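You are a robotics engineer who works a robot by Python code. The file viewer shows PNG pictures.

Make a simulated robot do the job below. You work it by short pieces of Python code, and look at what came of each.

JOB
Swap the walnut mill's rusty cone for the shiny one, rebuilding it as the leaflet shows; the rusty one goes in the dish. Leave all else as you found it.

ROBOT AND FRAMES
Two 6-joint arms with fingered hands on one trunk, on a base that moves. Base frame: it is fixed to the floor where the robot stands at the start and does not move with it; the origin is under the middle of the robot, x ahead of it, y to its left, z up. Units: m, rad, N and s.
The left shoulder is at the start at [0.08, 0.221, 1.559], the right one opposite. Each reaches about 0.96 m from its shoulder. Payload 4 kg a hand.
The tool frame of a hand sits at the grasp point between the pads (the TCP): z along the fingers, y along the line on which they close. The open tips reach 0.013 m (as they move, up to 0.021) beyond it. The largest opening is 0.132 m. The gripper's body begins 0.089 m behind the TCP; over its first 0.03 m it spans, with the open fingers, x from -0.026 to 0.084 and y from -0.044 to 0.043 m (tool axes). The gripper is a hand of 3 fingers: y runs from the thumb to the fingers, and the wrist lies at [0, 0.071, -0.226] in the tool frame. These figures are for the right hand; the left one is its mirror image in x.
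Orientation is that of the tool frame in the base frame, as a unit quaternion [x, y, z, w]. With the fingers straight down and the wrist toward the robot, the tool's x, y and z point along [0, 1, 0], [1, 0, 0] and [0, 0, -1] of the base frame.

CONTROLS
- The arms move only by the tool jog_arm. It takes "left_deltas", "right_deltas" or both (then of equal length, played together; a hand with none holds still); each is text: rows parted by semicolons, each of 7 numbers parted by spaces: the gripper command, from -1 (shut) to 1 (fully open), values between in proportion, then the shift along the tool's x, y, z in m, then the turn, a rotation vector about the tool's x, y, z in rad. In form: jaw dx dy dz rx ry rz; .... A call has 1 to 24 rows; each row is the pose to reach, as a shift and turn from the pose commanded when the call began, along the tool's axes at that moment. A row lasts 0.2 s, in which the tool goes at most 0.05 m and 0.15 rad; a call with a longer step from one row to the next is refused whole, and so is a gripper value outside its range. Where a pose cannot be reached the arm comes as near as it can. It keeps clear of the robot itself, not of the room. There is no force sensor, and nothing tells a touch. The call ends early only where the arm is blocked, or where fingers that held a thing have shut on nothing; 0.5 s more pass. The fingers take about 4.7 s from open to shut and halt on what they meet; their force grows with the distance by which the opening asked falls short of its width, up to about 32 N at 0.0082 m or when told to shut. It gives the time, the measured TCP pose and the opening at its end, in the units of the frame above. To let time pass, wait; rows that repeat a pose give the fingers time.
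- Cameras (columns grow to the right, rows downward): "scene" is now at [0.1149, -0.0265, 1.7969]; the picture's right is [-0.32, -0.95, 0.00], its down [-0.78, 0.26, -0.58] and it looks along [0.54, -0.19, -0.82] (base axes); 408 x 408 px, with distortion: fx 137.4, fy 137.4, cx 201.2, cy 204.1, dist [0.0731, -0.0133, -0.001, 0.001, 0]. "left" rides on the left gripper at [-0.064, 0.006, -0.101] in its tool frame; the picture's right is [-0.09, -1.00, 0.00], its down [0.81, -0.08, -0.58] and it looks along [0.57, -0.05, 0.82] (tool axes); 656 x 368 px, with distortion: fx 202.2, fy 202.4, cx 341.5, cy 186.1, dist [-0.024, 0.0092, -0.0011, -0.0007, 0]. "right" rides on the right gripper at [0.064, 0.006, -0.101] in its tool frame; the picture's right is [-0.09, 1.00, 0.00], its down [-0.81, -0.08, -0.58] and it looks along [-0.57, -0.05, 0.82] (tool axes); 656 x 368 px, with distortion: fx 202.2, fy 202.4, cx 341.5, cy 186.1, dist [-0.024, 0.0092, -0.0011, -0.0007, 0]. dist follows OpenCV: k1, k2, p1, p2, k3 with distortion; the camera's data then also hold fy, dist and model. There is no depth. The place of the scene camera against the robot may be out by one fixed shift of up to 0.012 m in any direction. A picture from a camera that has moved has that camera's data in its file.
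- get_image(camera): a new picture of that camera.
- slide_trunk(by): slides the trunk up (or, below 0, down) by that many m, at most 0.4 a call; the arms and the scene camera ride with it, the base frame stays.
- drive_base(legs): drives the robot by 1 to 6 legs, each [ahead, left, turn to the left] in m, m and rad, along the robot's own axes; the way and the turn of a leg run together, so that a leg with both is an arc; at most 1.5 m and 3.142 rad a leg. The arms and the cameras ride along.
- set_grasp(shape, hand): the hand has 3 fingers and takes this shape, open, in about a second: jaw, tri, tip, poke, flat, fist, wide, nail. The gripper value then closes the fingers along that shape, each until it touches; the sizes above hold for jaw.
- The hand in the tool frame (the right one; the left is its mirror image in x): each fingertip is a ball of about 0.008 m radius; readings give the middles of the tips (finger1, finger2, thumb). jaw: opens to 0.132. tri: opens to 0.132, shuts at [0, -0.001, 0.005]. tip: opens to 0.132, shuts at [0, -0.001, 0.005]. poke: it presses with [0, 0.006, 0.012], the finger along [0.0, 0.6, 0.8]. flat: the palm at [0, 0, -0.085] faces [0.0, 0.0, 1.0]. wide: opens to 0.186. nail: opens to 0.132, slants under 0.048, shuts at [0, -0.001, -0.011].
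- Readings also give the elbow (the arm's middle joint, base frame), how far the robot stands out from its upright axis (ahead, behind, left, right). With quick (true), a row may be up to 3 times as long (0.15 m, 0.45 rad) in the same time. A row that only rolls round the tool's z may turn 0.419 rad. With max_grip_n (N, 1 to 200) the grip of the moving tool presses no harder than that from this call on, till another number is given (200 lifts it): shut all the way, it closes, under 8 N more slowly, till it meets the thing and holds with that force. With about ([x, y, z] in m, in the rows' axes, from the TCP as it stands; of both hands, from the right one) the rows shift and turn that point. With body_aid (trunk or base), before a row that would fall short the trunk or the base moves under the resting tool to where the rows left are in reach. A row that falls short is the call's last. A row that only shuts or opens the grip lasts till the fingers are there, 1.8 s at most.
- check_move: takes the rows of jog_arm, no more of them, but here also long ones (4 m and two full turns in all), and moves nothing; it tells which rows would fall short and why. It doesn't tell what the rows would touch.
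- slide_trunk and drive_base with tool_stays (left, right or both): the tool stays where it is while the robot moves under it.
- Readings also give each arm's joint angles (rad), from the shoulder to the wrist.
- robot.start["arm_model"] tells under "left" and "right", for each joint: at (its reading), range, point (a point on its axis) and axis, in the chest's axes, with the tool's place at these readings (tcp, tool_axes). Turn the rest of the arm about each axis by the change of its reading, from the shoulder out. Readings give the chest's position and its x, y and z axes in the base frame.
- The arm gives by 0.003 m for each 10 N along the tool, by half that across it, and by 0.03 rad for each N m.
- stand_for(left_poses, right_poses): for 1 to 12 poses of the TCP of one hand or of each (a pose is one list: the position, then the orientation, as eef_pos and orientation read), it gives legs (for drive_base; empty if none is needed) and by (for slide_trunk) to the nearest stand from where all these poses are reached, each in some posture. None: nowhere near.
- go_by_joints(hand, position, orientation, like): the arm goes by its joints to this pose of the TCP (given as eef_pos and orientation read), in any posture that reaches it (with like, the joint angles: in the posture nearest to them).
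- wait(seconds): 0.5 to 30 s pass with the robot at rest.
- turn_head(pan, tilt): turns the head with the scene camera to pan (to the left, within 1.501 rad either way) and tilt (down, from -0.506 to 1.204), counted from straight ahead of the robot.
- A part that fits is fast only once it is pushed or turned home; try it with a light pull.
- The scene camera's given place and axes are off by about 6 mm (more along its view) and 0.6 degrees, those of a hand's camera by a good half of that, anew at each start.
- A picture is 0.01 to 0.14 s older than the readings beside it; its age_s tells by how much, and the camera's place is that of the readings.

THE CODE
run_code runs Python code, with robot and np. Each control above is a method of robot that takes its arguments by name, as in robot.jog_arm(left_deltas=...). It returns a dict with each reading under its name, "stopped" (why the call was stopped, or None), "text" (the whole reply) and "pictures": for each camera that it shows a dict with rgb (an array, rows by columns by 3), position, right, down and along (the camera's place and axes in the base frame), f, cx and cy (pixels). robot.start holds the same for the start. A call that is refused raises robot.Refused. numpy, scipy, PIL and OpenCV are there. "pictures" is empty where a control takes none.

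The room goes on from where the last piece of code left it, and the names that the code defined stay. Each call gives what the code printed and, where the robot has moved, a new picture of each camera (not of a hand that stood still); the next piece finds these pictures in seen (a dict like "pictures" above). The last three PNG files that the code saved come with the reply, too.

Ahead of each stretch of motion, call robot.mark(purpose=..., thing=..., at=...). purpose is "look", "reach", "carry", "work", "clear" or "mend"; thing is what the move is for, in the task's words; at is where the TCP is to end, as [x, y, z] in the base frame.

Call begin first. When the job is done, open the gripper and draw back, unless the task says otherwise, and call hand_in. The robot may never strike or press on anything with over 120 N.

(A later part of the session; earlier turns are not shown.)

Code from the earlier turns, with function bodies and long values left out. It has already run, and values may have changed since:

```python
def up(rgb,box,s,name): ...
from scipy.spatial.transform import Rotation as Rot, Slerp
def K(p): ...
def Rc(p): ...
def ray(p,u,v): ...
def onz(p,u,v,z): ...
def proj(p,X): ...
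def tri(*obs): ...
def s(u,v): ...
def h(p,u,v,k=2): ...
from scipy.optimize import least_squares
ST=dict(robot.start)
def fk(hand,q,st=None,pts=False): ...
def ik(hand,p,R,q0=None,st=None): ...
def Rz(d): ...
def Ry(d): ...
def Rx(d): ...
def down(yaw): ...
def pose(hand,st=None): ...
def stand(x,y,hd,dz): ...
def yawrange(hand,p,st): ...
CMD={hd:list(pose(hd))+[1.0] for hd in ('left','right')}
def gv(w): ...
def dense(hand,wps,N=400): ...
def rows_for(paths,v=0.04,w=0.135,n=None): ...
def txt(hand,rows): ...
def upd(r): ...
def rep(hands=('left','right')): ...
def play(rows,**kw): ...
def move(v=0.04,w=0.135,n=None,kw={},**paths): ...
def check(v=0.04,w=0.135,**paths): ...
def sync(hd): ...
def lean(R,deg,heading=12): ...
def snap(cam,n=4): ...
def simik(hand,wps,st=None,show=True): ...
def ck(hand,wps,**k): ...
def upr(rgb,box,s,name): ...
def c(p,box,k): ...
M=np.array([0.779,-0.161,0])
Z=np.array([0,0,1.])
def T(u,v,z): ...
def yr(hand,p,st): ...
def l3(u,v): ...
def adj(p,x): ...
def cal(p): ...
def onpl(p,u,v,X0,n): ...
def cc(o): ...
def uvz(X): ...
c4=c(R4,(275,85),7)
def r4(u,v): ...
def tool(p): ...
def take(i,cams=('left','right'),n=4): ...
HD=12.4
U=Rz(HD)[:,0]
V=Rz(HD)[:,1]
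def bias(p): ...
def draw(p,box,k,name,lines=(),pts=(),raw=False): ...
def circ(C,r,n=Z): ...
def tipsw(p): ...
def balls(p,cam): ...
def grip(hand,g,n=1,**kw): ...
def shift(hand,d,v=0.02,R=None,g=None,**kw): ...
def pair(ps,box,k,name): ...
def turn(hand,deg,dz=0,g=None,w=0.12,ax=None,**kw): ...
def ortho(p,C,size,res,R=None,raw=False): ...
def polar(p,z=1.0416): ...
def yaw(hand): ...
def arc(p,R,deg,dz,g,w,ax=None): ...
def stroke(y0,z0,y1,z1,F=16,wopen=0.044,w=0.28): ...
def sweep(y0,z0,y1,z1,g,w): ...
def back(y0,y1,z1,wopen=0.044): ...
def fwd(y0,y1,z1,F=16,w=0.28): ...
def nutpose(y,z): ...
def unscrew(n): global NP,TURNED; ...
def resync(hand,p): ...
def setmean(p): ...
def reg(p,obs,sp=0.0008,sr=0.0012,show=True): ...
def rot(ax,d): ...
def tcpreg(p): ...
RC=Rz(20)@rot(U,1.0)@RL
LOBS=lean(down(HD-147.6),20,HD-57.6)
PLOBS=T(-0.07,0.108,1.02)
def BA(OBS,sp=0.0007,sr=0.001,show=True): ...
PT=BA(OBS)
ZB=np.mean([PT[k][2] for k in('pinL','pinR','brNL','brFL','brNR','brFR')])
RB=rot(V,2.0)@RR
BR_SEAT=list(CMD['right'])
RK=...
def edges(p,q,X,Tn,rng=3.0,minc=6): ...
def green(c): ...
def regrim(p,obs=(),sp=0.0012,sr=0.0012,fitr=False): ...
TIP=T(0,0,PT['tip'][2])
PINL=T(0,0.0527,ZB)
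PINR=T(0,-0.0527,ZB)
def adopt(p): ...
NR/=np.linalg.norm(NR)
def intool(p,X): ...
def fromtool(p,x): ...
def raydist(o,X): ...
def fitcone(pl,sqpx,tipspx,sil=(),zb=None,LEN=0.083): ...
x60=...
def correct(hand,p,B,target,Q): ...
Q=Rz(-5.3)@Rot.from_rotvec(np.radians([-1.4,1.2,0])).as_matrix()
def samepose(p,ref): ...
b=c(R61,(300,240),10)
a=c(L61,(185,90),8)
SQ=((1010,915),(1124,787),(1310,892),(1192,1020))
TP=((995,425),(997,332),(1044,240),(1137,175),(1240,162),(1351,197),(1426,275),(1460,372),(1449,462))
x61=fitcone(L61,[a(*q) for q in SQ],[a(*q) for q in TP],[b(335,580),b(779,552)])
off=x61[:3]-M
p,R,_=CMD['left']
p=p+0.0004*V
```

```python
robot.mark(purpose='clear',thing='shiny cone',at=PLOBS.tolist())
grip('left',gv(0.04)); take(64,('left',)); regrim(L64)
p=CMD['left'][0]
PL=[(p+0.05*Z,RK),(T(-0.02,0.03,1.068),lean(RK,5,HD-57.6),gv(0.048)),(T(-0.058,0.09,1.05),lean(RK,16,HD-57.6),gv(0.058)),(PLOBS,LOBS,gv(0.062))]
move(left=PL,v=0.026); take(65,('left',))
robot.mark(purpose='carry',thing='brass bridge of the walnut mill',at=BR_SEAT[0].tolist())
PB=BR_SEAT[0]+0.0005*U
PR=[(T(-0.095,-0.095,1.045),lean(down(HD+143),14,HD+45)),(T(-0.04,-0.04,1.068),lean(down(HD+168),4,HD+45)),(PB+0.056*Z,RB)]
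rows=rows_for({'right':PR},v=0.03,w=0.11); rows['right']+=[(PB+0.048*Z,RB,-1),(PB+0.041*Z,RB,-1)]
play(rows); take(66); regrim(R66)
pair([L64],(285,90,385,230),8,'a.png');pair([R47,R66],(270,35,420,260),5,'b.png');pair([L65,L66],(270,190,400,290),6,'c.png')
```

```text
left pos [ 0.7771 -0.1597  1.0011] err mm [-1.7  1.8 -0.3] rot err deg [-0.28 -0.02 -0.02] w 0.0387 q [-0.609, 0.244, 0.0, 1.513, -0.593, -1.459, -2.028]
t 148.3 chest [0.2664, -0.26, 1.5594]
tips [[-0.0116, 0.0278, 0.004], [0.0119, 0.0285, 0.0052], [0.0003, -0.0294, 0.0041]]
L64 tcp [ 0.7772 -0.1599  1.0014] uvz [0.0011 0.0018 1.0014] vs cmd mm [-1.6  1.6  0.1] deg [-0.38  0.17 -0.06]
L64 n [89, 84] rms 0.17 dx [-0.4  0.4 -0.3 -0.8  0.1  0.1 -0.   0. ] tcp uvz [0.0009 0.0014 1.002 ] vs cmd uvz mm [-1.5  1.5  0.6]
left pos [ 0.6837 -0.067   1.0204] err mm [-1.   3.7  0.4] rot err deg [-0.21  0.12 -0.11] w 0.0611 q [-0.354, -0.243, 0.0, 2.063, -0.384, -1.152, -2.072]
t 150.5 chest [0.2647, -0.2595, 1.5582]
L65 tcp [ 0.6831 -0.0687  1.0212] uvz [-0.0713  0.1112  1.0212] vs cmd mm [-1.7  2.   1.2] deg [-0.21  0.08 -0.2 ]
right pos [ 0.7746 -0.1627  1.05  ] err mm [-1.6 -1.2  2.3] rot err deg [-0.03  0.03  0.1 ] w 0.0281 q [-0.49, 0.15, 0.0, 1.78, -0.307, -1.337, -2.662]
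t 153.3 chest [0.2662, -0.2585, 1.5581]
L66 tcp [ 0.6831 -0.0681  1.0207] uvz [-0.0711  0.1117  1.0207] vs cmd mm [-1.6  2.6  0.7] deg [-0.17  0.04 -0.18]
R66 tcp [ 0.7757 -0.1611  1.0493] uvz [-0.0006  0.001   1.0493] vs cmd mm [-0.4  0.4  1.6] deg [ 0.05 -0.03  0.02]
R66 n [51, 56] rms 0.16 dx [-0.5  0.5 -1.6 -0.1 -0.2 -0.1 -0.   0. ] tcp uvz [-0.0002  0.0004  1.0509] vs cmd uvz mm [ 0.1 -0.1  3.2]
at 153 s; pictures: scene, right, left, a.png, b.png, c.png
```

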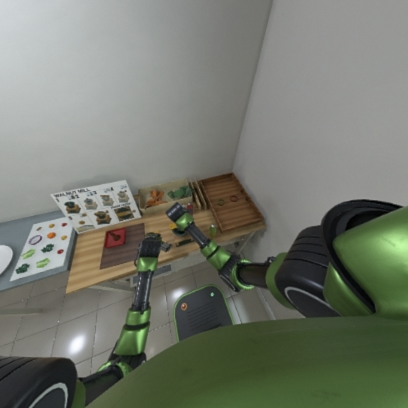

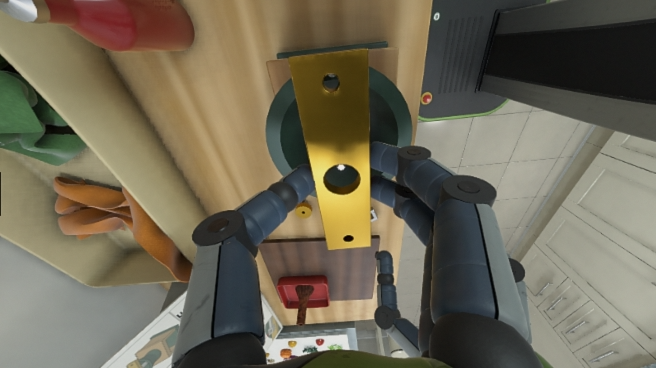

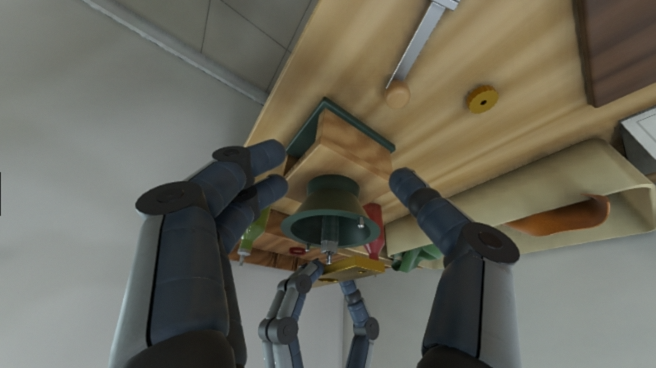

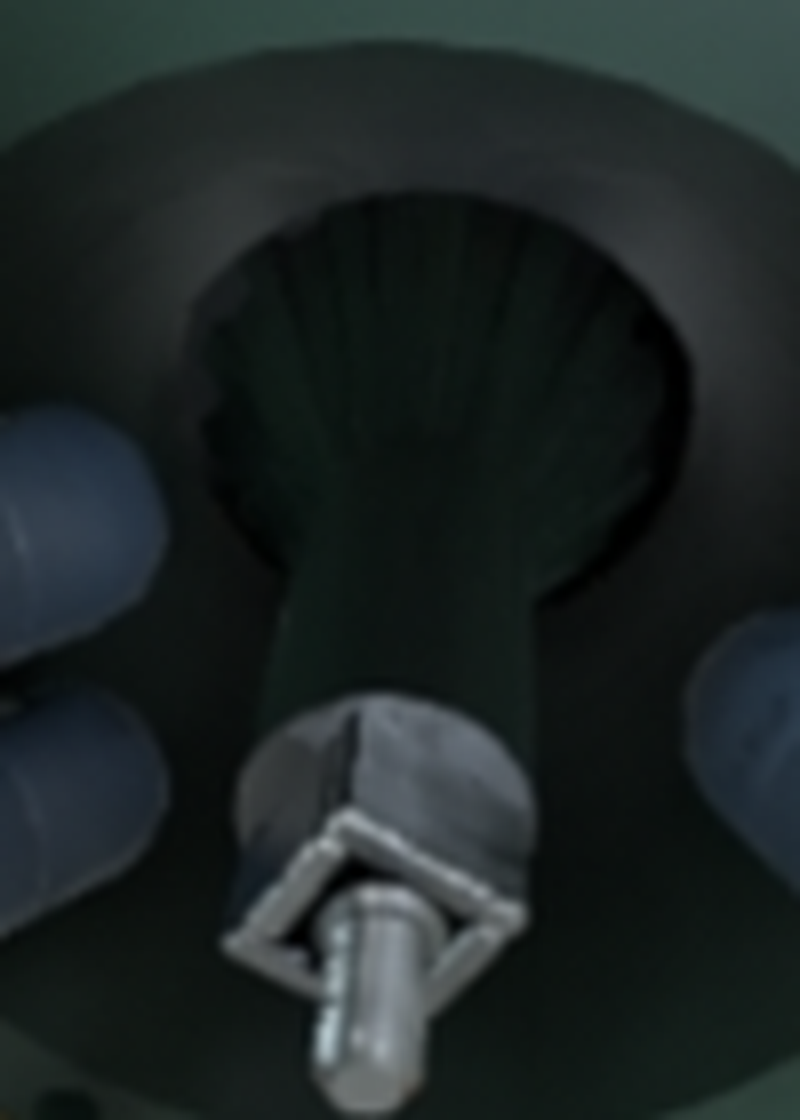

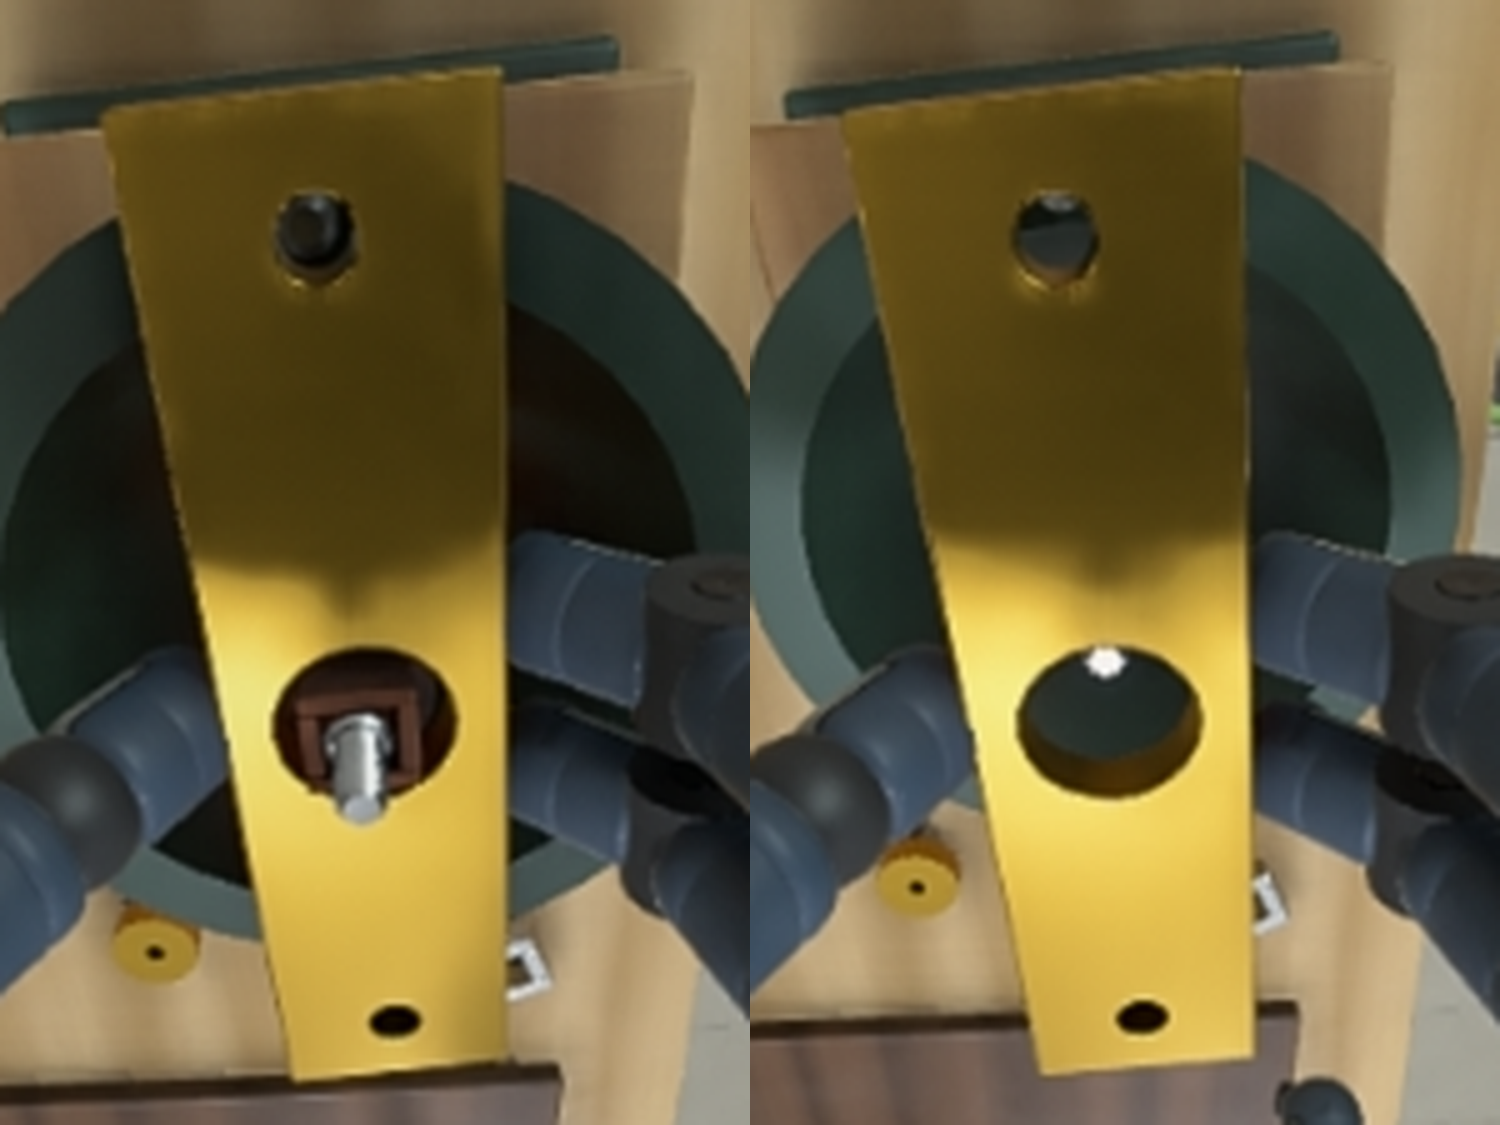

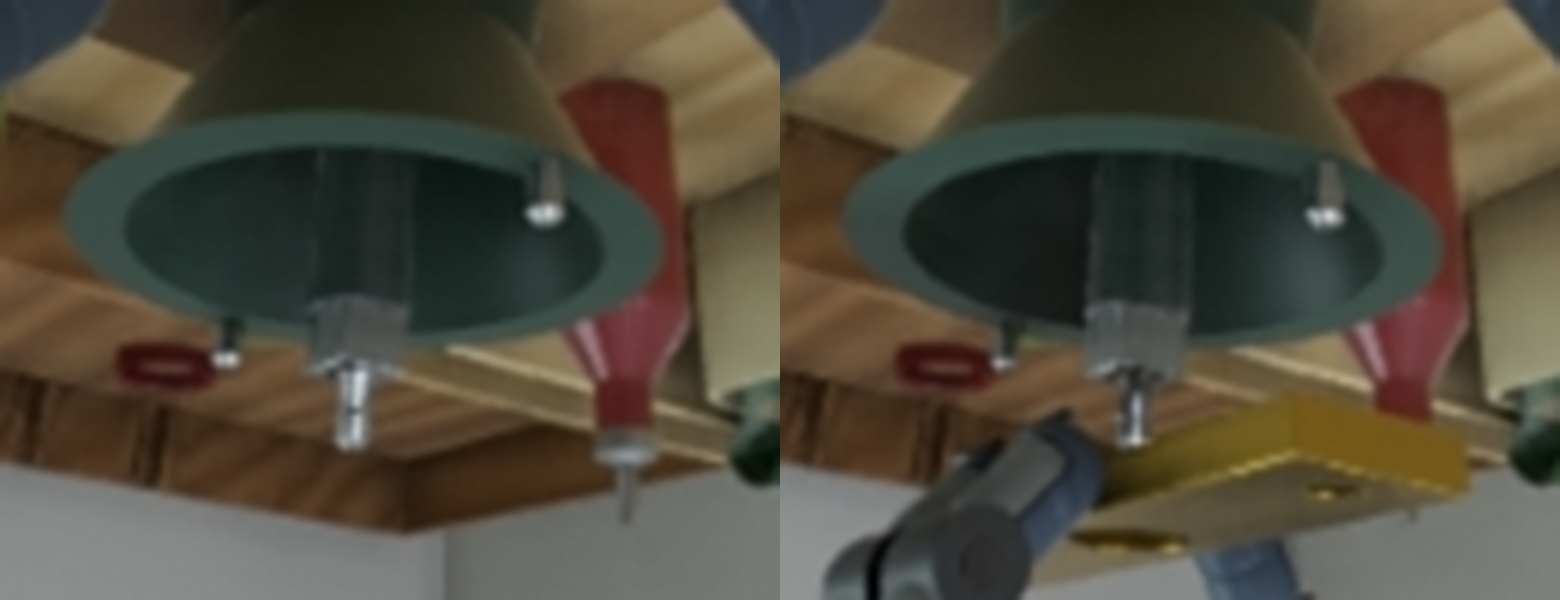

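```python
b=c(L66,(140,190),6); regrim(L66,[(TIP,b(1131,443)),(PINL,b(1325,216)),(PINR,b(1007,361))])
a=c(R66,(120,35),5); regrim(R66,[(TIP,a(1104,663)),(PT['boardR'],a(1392,62))])
def fitrigid(obs,X0,sig=0.3):
    def f(x):
        R=Rz(HD)@Rot.from_rotvec(x[3:]).as_matrix()
        return np.concatenate([(proj(cal(o[0]),x[:3]+R@np.array(m))[0]-o[1:])/sig for m,o in obs])
    r=least_squares(f,np.r_[X0,0,0,0],x_scale=0.001,loss='soft_l1'); x=r.x
    print('uvz',uvz(x[:3]),'rot uvz deg',np.degrees(x[3:]).round(2),'res px',(r.fun*sig).round(1)); return x[:3],Rz(HD)@Rot.from_rotvec(x[3:]).as_matrix()@Rz(-HD)
BM={k:uvz(PT[k])-[0,0,ZB] for k in('brNL','brFL','brNR','brFR','pinL','pinR')};print(BM)
def brobs(a,dx=0,dy=0): return [(BM[k],a(u+dx,v+dy)) for k,(u,v) in {'brNL':(1254,1057),'brFL':(1040,1077),'brNR':(1241,67),'brFR':(842,113),'pinL':(1142,1017),'pinR':(1056,239)}.items()]
Bc,BR=fitrigid(brobs(a)+[(BM['brNL'],b(1294,456)),(BM['brFL'],b(1469,493)),(BM['pinL'],b(1330,492))],T(0,0,1.05))
a47=c(R47,(270,35),5); regrim(R47,[(TIP,a47(362,808)),(PT['boardR'],a47(692,72))])
fitrigid([(BM[k],a47(u,v)) for k,(u,v) in {'brNL':(507,1059),'brFL':(293,1082),'brNR':(502,66),'brFR':(102,112),'pinL':(395,1021),'pinR':(316,239)}.items()],T(0,0,1.02))
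a=c(L64,(285,90),8); sq=[uvz(onz(*cc(a(u,v)),1.024)) for u,v in((218,942),(342,810),(530,913))];print(sq,(sq[0]+sq[2])/2,[np.degrees(np.arctan2(*(sq[i]-sq[i-1])[1::-1])) for i in range(3)])
```

```text
L66 n [97, 97] rms 0.24 dx [ 0.3  0.4 -0.7 -0.8  0.1 -0.2 -0.   0. ] tcp uvz [-0.071   0.1122  1.0215] vs cmd uvz mm [-0.9  3.3  1.5]
R66 n [52, 56] rms 0.22 dx [-0.4  0.4 -1.6 -0.3 -0.4 -0.2 -0.   0. ] tcp uvz [-0.0002  0.0004  1.0509] vs cmd uvz mm [ 0.1 -0.1  3.2]
{'brNL': array([-0.0166,  0.064 , -0.0001]), 'brFL': array([ 0.0169,  0.0642, -0.    ]), 'brNR': array([-0.0171, -0.0638,  0.0002]), 'brFR': array([ 0.0167, -0.0638, -0.0004]), 'pinL': array([0.0002, 0.0528, 0.0001]), 'pinR': array([-0.0002, -0.0527,  0.0002])}
uvz [0.0001 0.0003 1.0523] rot uvz deg [-0.05  0.57  0.22] res px [ 0.  -0.1  0.2 -0.3  0.1  0.1 -0.1  0.  -0.   0.4  0.  -0.4 -0.1  0.1
  0.2  0.2  0.2 -0.2]
R47 n [52, 52] rms 0.22 dx [-0.6  0.8 -1.  -0.5 -0.1 -0.1 -0.   0. ] tcp uvz [-0.0006 -0.0003  1.0199] vs cmd uvz mm [ 0.2 -0.8  1.2]
uvz [-0.001  -0.0004  1.0218] rot uvz deg [ 0.09 -0.85  0.14] res px [-0.  -0.1  0.1 -0.1  0.   0.4 -0.1 -0.   0.   0.4  0.  -0.4]
[array([-0.0074, -0.0073,  1.024 ]), array([-0.007 ,  0.0061,  1.024 ]), array([0.0067, 0.0066, 1.024 ])] [-0.0004 -0.0004  1.024 ] [np.float64(-135.37388165610446), np.float64(87.96906319797692), np.float64(2.1555922807136425)]
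at 153 s; pictures: none, as the robot has not moved
```

```python
Q=Rz(-0.15)@rot(V,-0.4)
p,R=correct('right',R66,Bc,T(-0.0001,0.0,1.0205),Q)
play({'right':[(p+d*Z,R,-1) for d in (0.023,0.016,0.011,0.007,0.003,0)]})
take(67); samepose(L67,L66); regrim(R67)
pair([R47,R67],(270,35,420,260),5,'b.png');pair([L67],(270,190,400,290),10,'c.png')
```

```text
right pos [ 0.7761 -0.162   1.018 ] err mm [ 0.  -0.2  2.2] rot err deg [0.01 0.03 0.25] w 0.0284 q [-0.494, 0.127, 0.0, 1.712, -0.323, -1.248, -2.628]
t 154.8 chest [0.2663, -0.2584, 1.5581]
L67 tcp [ 0.6831 -0.0681  1.0207] uvz [-0.0711  0.1117  1.0207] vs cmd mm [-1.6  2.5  0.7] deg [-0.17  0.04 -0.18]
R67 tcp [ 0.7764 -0.1609  1.0158] uvz [0.     0.0011 1.0158] vs cmd mm [ 0.3  0.9 -0.1] deg [-0.15 -0.14  0.19]
R67 n [52, 51] rms 0.17 dx [ 0.6  1.2 -3.1 -0.2  0.1 -0.  -0.   0. ] tcp uvz [-0.0005  0.0003  1.0191] vs cmd uvz mm [-0.1  0.1  3.2]
at 155 s; pictures: scene, right, b.png, c.png
```

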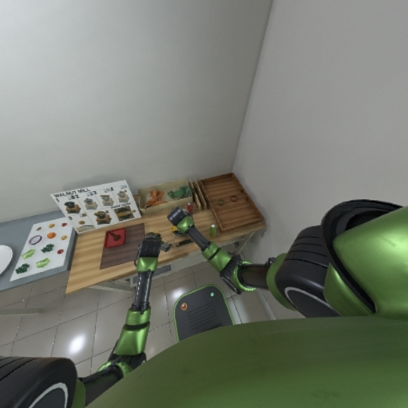

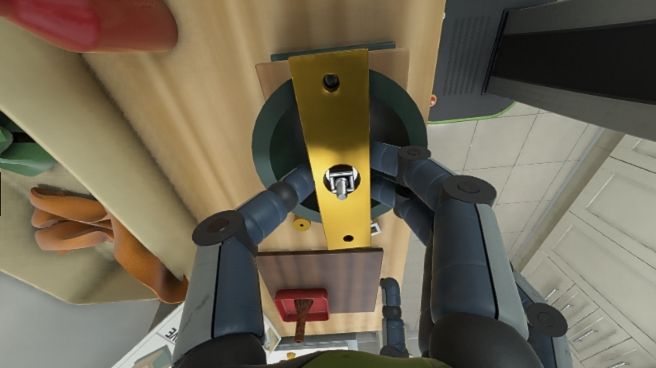

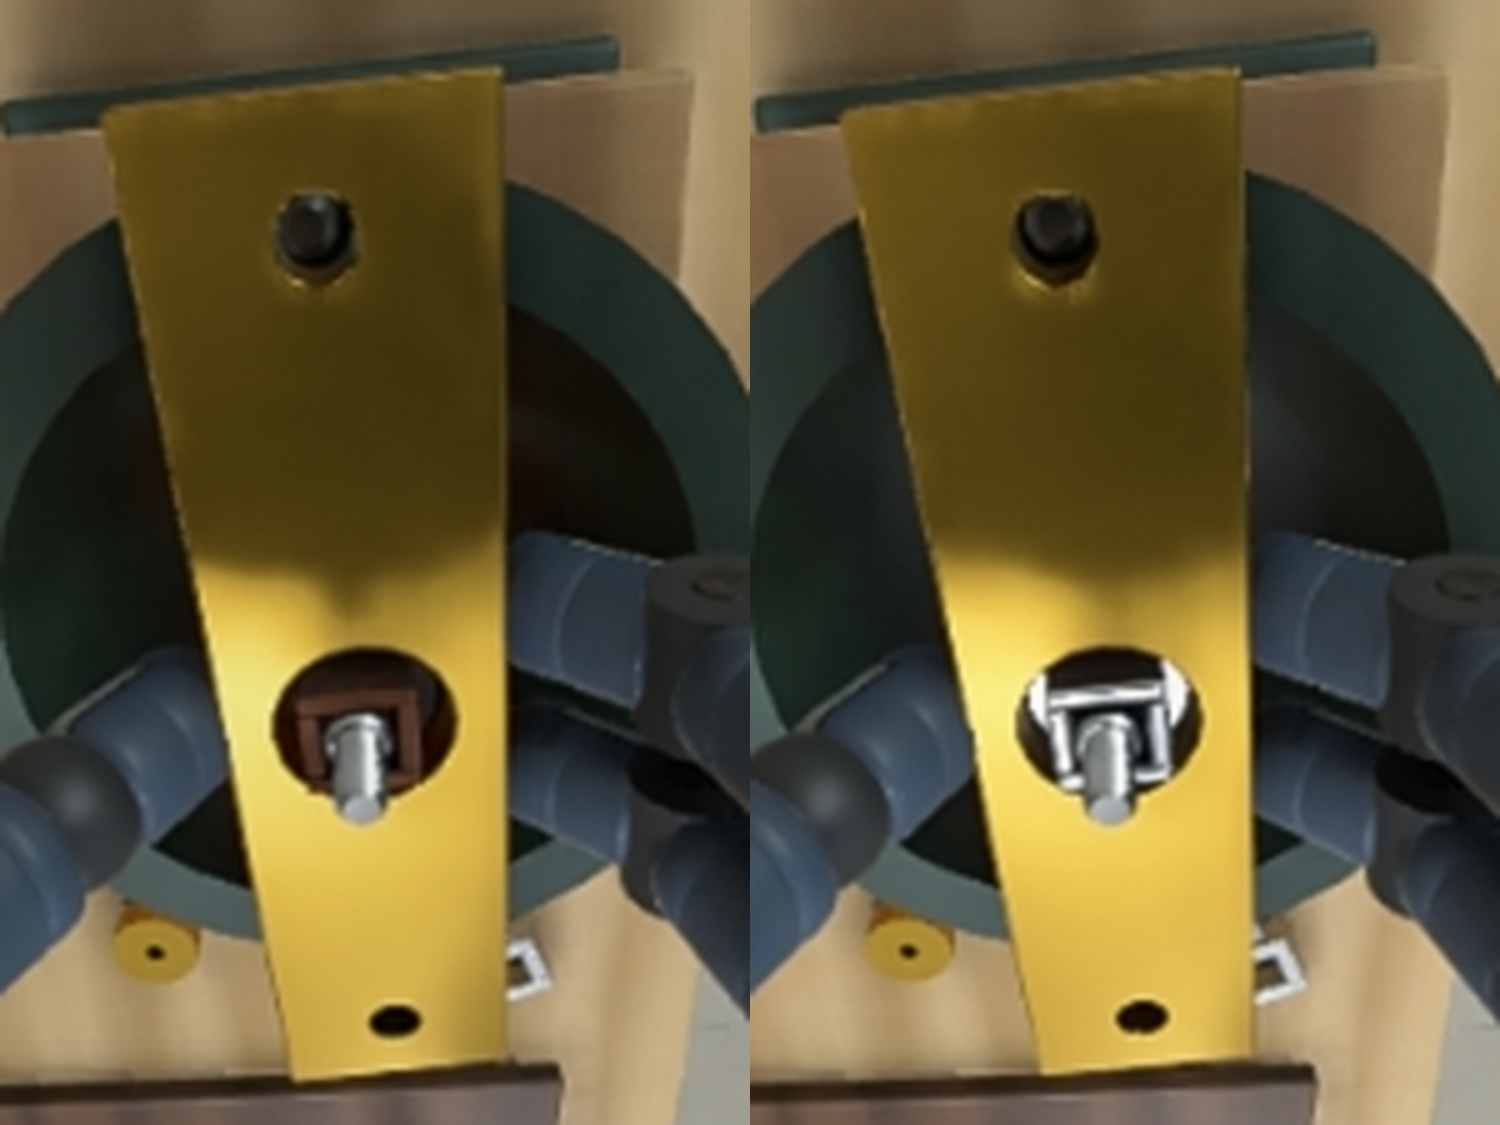

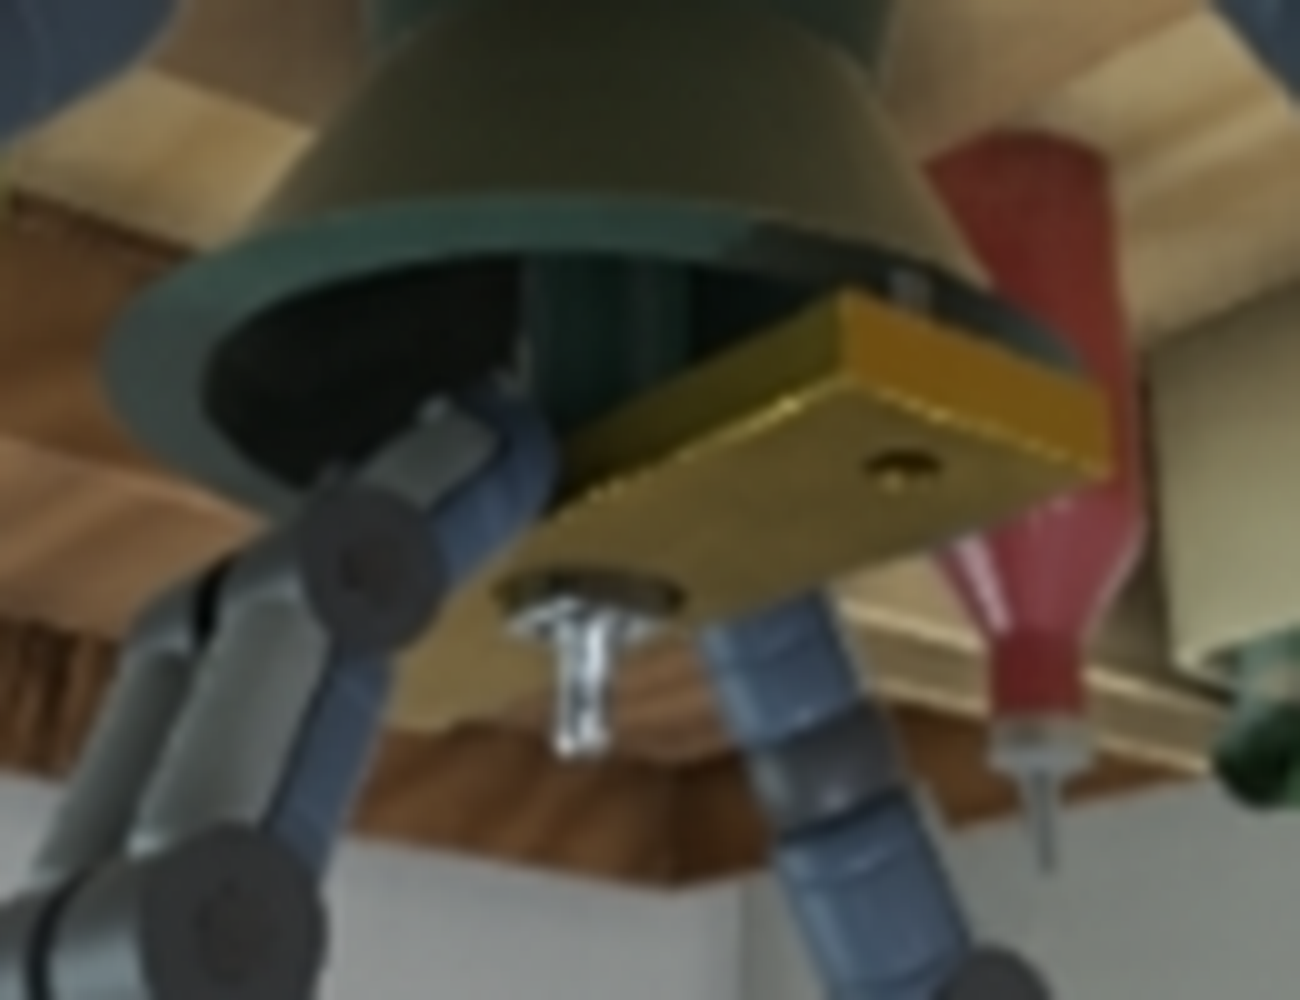

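```python
a=c(R67,(120,35),5); b=c(L67,(270,190),10)
Bc,BR=fitrigid(brobs(a)+[(BM['brNL'],b(848,372)),(BM['brFL'],b(1112,474)),(BM['pinL'],b(902,467))],T(0,0,1.02))
off=Bc-M;off[2]=0
if np.linalg.norm(off)<0.0007:
    p,R,_=CMD['right']; p=p-0.6*off; dz=Bc[2]-ZB+0.0015
    play({'right':[(p-d*Z,R,-1) for d in np.linspace(0,dz,6)[1:]]})
    take(68); samepose(L68,L66); regrim(R68)
    pair([R46,R68],(270,35,420,260),5,'b.png');draw(L68,(270,190,400,290),10,'c.png',[],[PT[k] for k in BM])
```

```text
uvz [-0.0004  0.0002  1.0205] rot uvz deg [-0.25 -0.83  0.26] res px [ 0.  -0.4  0.3 -0.   0.   0.1 -0.1  0.   0.   0.4  0.1 -0.4  0.   0.4
  0.6 -0.   0.5 -0.3]
right pos [ 0.7759 -0.1638  1.0067] err mm [-0.4 -1.9  4.1] rot err deg [ 0.1  -0.04  0.25] w 0.0285 q [-0.49, 0.124, 0.0, 1.686, -0.325, -1.215, -2.621]
t 156.0 chest [0.2641, -0.2578, 1.5587]
L68 tcp [ 0.6827 -0.0682  1.021 ] uvz [-0.0716  0.1117  1.021 ] vs cmd mm [-2.1  2.5  1. ] deg [-0.17  0.01 -0.19]
R68 tcp [ 0.7754 -0.162   1.0069] uvz [-0.0011  0.0002  1.0069] vs cmd mm [-0.9 -0.1  4.3] deg [-0.03 -0.17  0.26]
R68 n [53, 65] rms 0.17 dx [-0.9 -0.2 -1.3 -0.1 -0.1  0.  -0.   0. ] tcp uvz [-0.0002 -0.0008  1.0078] vs cmd uvz mm [ 0.  -0.9  5.2]
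at 156 s; pictures: scene, right, b.png, c.png
```

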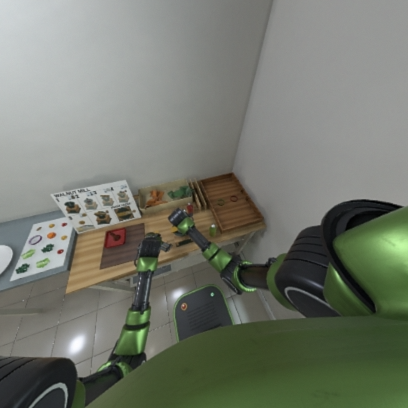

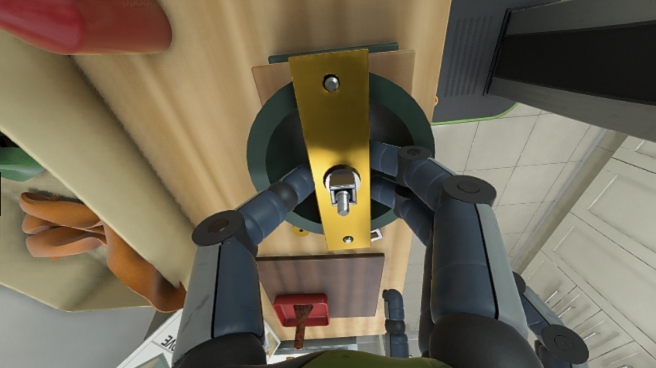

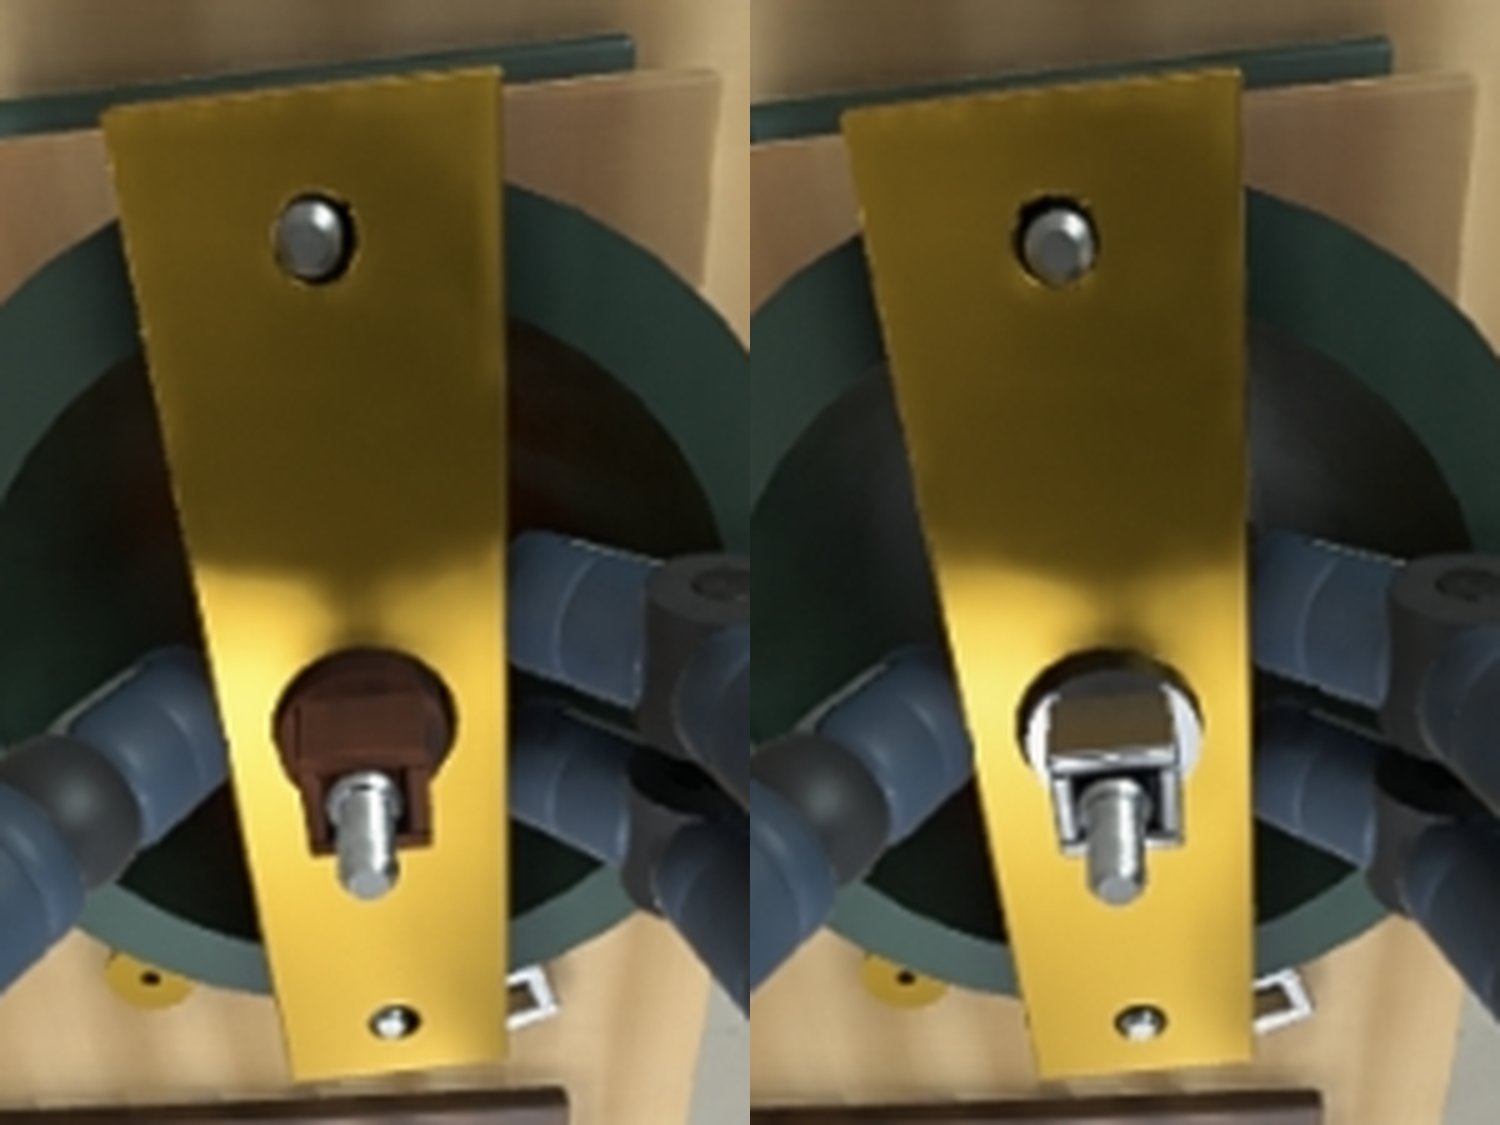

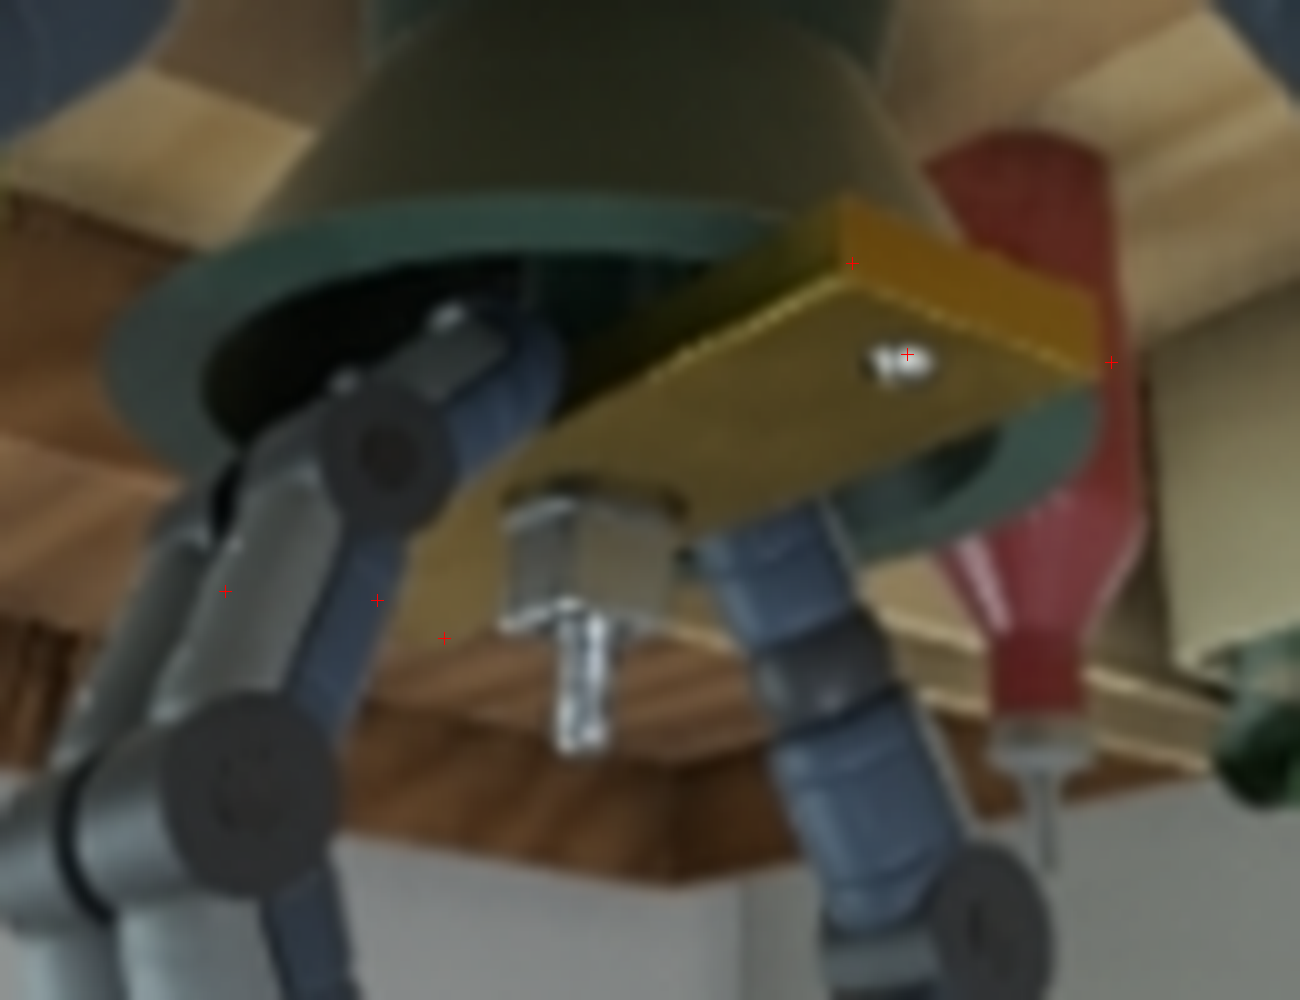

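```python
ROBS=lean(down(160),20,70); POBS=T(-0.07,-0.108,1.008)
robot.mark(purpose='clear',thing='brass bridge of the walnut mill',at=POBS.tolist())
grip('right',gv(0.048))
p=CMD['right'][0]
PR=[(p+0.05*Z,RB),(T(-0.02,-0.03,1.066),lean(down(184),5,70),gv(0.055)),(T(-0.06,-0.09,1.05),lean(down(167),15,70),gv(0.066)),(POBS,ROBS,gv(0.072))]
move(right=PR,v=0.026); take(69); regrim(R69); regrim(L69)
draw(L69,(270,190,400,290),10,'c.png',[],[PT[k] for k in BM]);draw(R69,(285,195,415,300),10,'b.png',[],[PT[k] for k in BM])
# crank on the table, as seen at release
a=c(L43,(210,130),6)
for z in (0.8735,0.875,0.8765):
    hub=[onz(*cc(a(u,v)),z) for u,v in((648,131),(922,153),(886,368),(641,353))]
    print(z,[round(np.linalg.norm(hub[i]-hub[i-1]),4) for i in range(4)],intool(L43,np.mean(hub,0)))
a=c(L38,(210,120),6)
for z in (1.0238,):
    regrim(L38); hub=[onpl(*cc(a(u,v)),T(0,0,z),rot(U,3.7)@Z) for u,v in((638,235),(913,262),(879,481),(628,462))]
    print(z,[round(np.linalg.norm(hub[i]-hub[i-1]),4) for i in range(4)],(np.mean(hub,0)-tcpreg(L38)[0])@tcpreg(L38)[1])
print('table',uvz(onpl(*cc(c4(580,72)),T(-0.064,0,0),U)),L43['tcp'][0],L43['read'][0])
```

```text
right pos [ 0.7763 -0.1631  1.0042] err mm [-0.  -1.2  1.6] rot err deg [-0.07 -0.06  0.09] w 0.0471 q [-0.49, 0.122, 0.0, 1.681, -0.325, -1.211, -2.62]
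t 157.1 chest [0.2642, -0.2578, 1.5585]
tips [[0.0123, 0.0318, 0.0051], [-0.0118, 0.0321, 0.0051], [0.0006, -0.0329, 0.0047]]
right pos [ 0.7329 -0.2843  1.0098] err mm [ 1.5 -1.8  1.8] rot err deg [ 0.24 -0.11  0.22] w 0.0717 q [-0.234, -0.279, 0.0, 2.061, -0.325, -1.077, -2.157]
t 159.5 chest [0.2641, -0.2602, 1.5592]
L69 tcp [ 0.6832 -0.0685  1.0208] uvz [-0.0711  0.1113  1.0208] vs cmd mm [-1.5  2.2  0.8] deg [-0.15  0.04 -0.18]
R69 tcp [ 0.7317 -0.2849  1.0093] uvz [-0.0702 -0.1105  1.0093] vs cmd mm [ 0.3 -2.5  1.3] deg [ 0.09 -0.15  0.21]
R69 n [69, 76] rms 0.21 dx [ 0.4  2.  -0.4 -0.5 -0.1 -0.3 -0.   0. ] tcp uvz [-0.07   -0.1096  1.0112] vs cmd uvz mm [ 0.  -1.6  3.2]
L69 n [75, 73] rms 0.25 dx [ 0.7  0.4 -0.3 -0.5  0.4  0.3 -0.   0. ] tcp uvz [-0.0704  0.1118  1.0213] vs cmd uvz mm [-0.4  2.9  1.3]
0.8735 [np.float64(0.0259), np.float64(0.0264), np.float64(0.0256), np.float64(0.0265)] [-0.0009 -0.0006  0.0071]
0.875 [np.float64(0.0255), np.float64(0.0261), np.float64(0.0253), np.float64(0.0261)] [-0.0018 -0.0005  0.0056]
0.8765 [np.float64(0.0252), np.float64(0.0257), np.float64(0.0249), np.float64(0.0258)] [-0.0027 -0.0004  0.0041]
L38 n [56, 54] rms 0.18 dx [ 0.2 -0.2  0.3 -0.2  0.1  0.1 -0.   0. ] tcp uvz [0.0003 0.0002 1.0255] vs cmd uvz mm [ 0.6  0.1 -0.2]
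1.0238 [np.float64(0.0269), np.float64(0.0258), np.float64(0.0266), np.float64(0.0267)] [0.0016 0.0001 0.0017]
table [-0.064  -0.0641  0.8635] [0.6917 0.0326 0.8806] [0.6909 0.0324 0.8808]
at 159 s; pictures: scene, right, c.png, b.png
```

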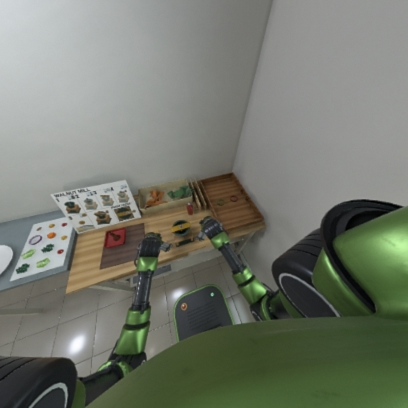

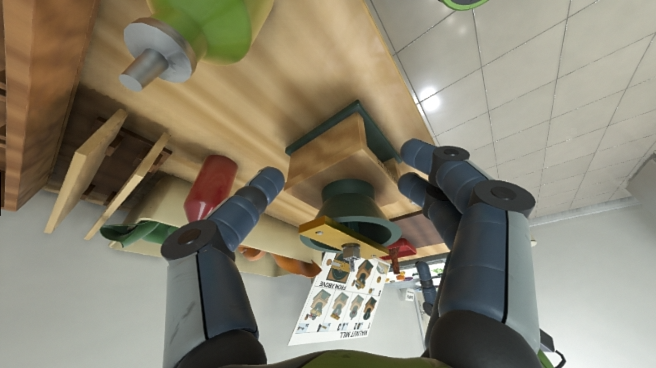

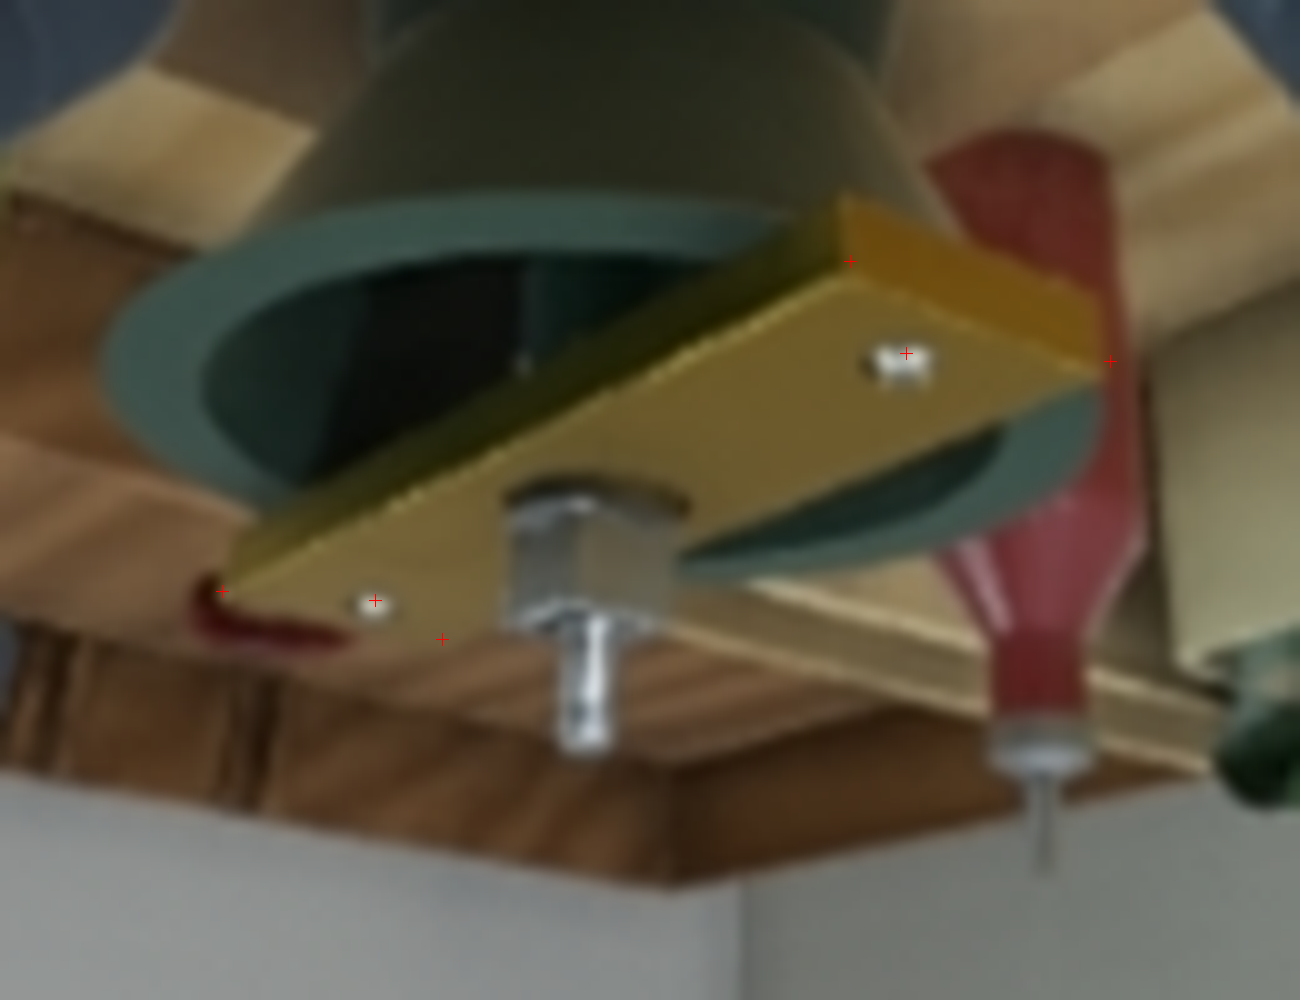

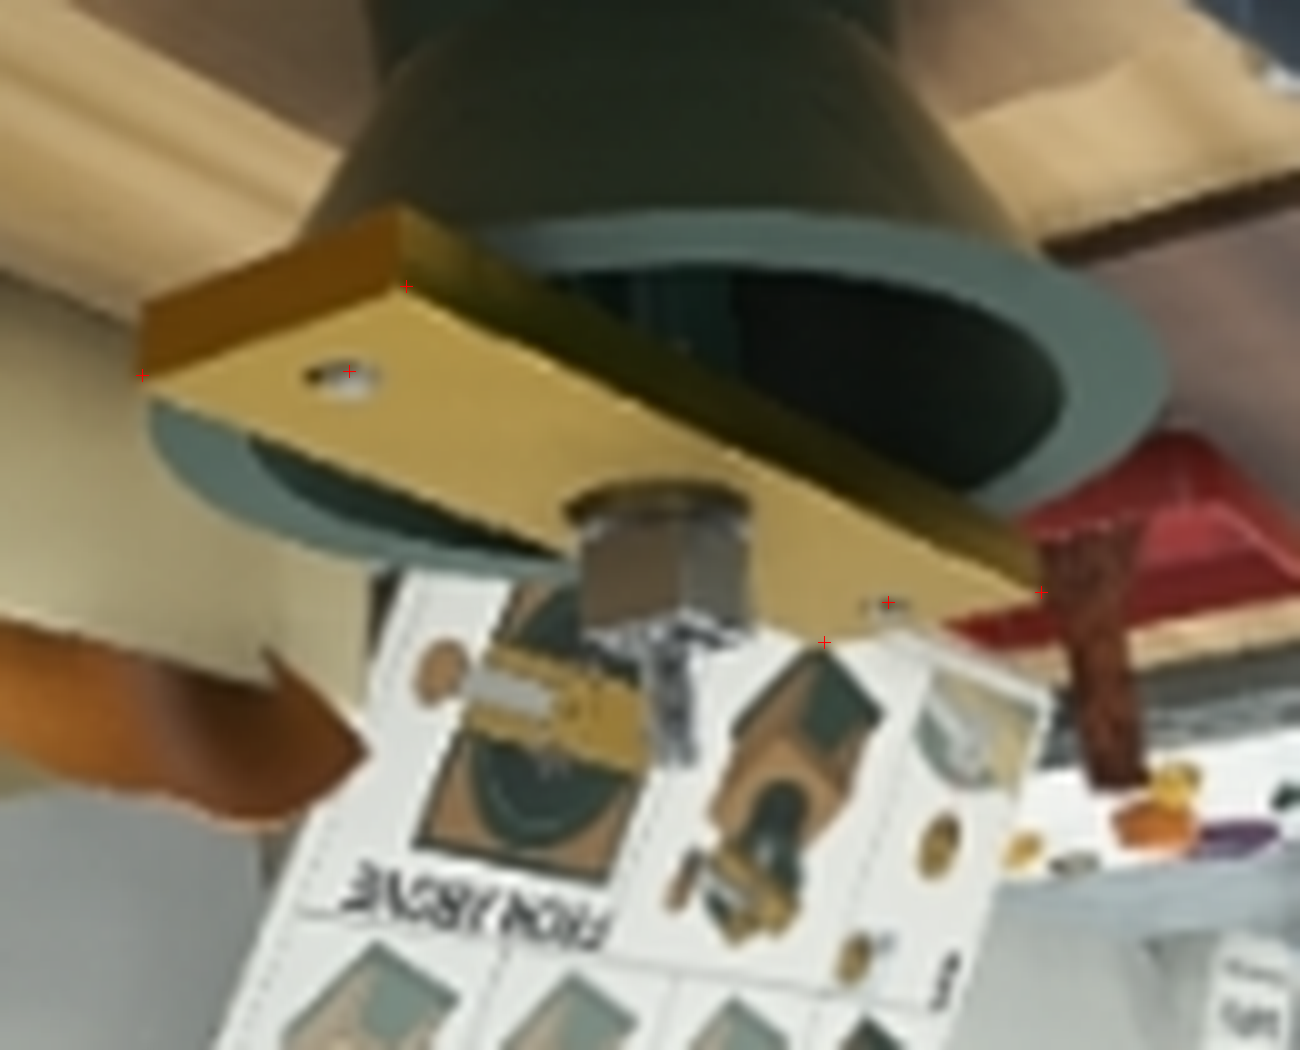

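```python
adopt(L69)
RC2=RC@rot([1,0,0],0)
RC2=rot(Rz(20)@V,1.0)@RC
GC=np.array([0.6913,0.0325,0.8757])-0.0009*RC[:,0]-0.0006*RC[:,1]
robot.mark(purpose='reach',thing='crank of the walnut mill',at=GC.tolist())
PL=[(GC+[0,-0.01,0.08],lean(RC2,3,HD-57.6),gv(0.048)),(GC+0.025*Z,RC2,gv(0.04))]
a=ck('left',PL);print(a)
rows=rows_for({'left':PL},v=0.03); rows['left']+=[(GC+d*Z,RC2,gv(0.038)) for d in(0.014,0.006)]
play(rows); take(70,('left',))
def sqr(C,R,hh): return np.array([C+R@np.array([i,j,0])*hh for i,j in((-1,-1),(-1,1),(1,1),(1,-1),(-1,-1))])
t=L70['tcp'][0]
draw(L70,(280,120,400,300),6,'a.png',balls(L70,L70)+[sqr(np.r_[t[:2],0.8735],RC,0.0132)])
```

```text
(5, 'every row is in reach')
left pos [0.69   0.0312 0.8801] err mm [-1.3 -2.4 -1.6] rot err deg [ 0.15 -0.06  0.07] w 0.0389 q [-0.175, -0.082, 0.0, 1.546, -0.426, -0.899, -2.464]
t 162.3 chest [0.2644, -0.26, 1.5592]
L70 tcp [0.6908 0.0318 0.8822] uvz [-0.0421  0.2076  0.8822] vs cmd mm [-0.5 -1.8  0.5] deg [0.1  0.09 0.12]
at 162 s; pictures: scene, left, a.png
```

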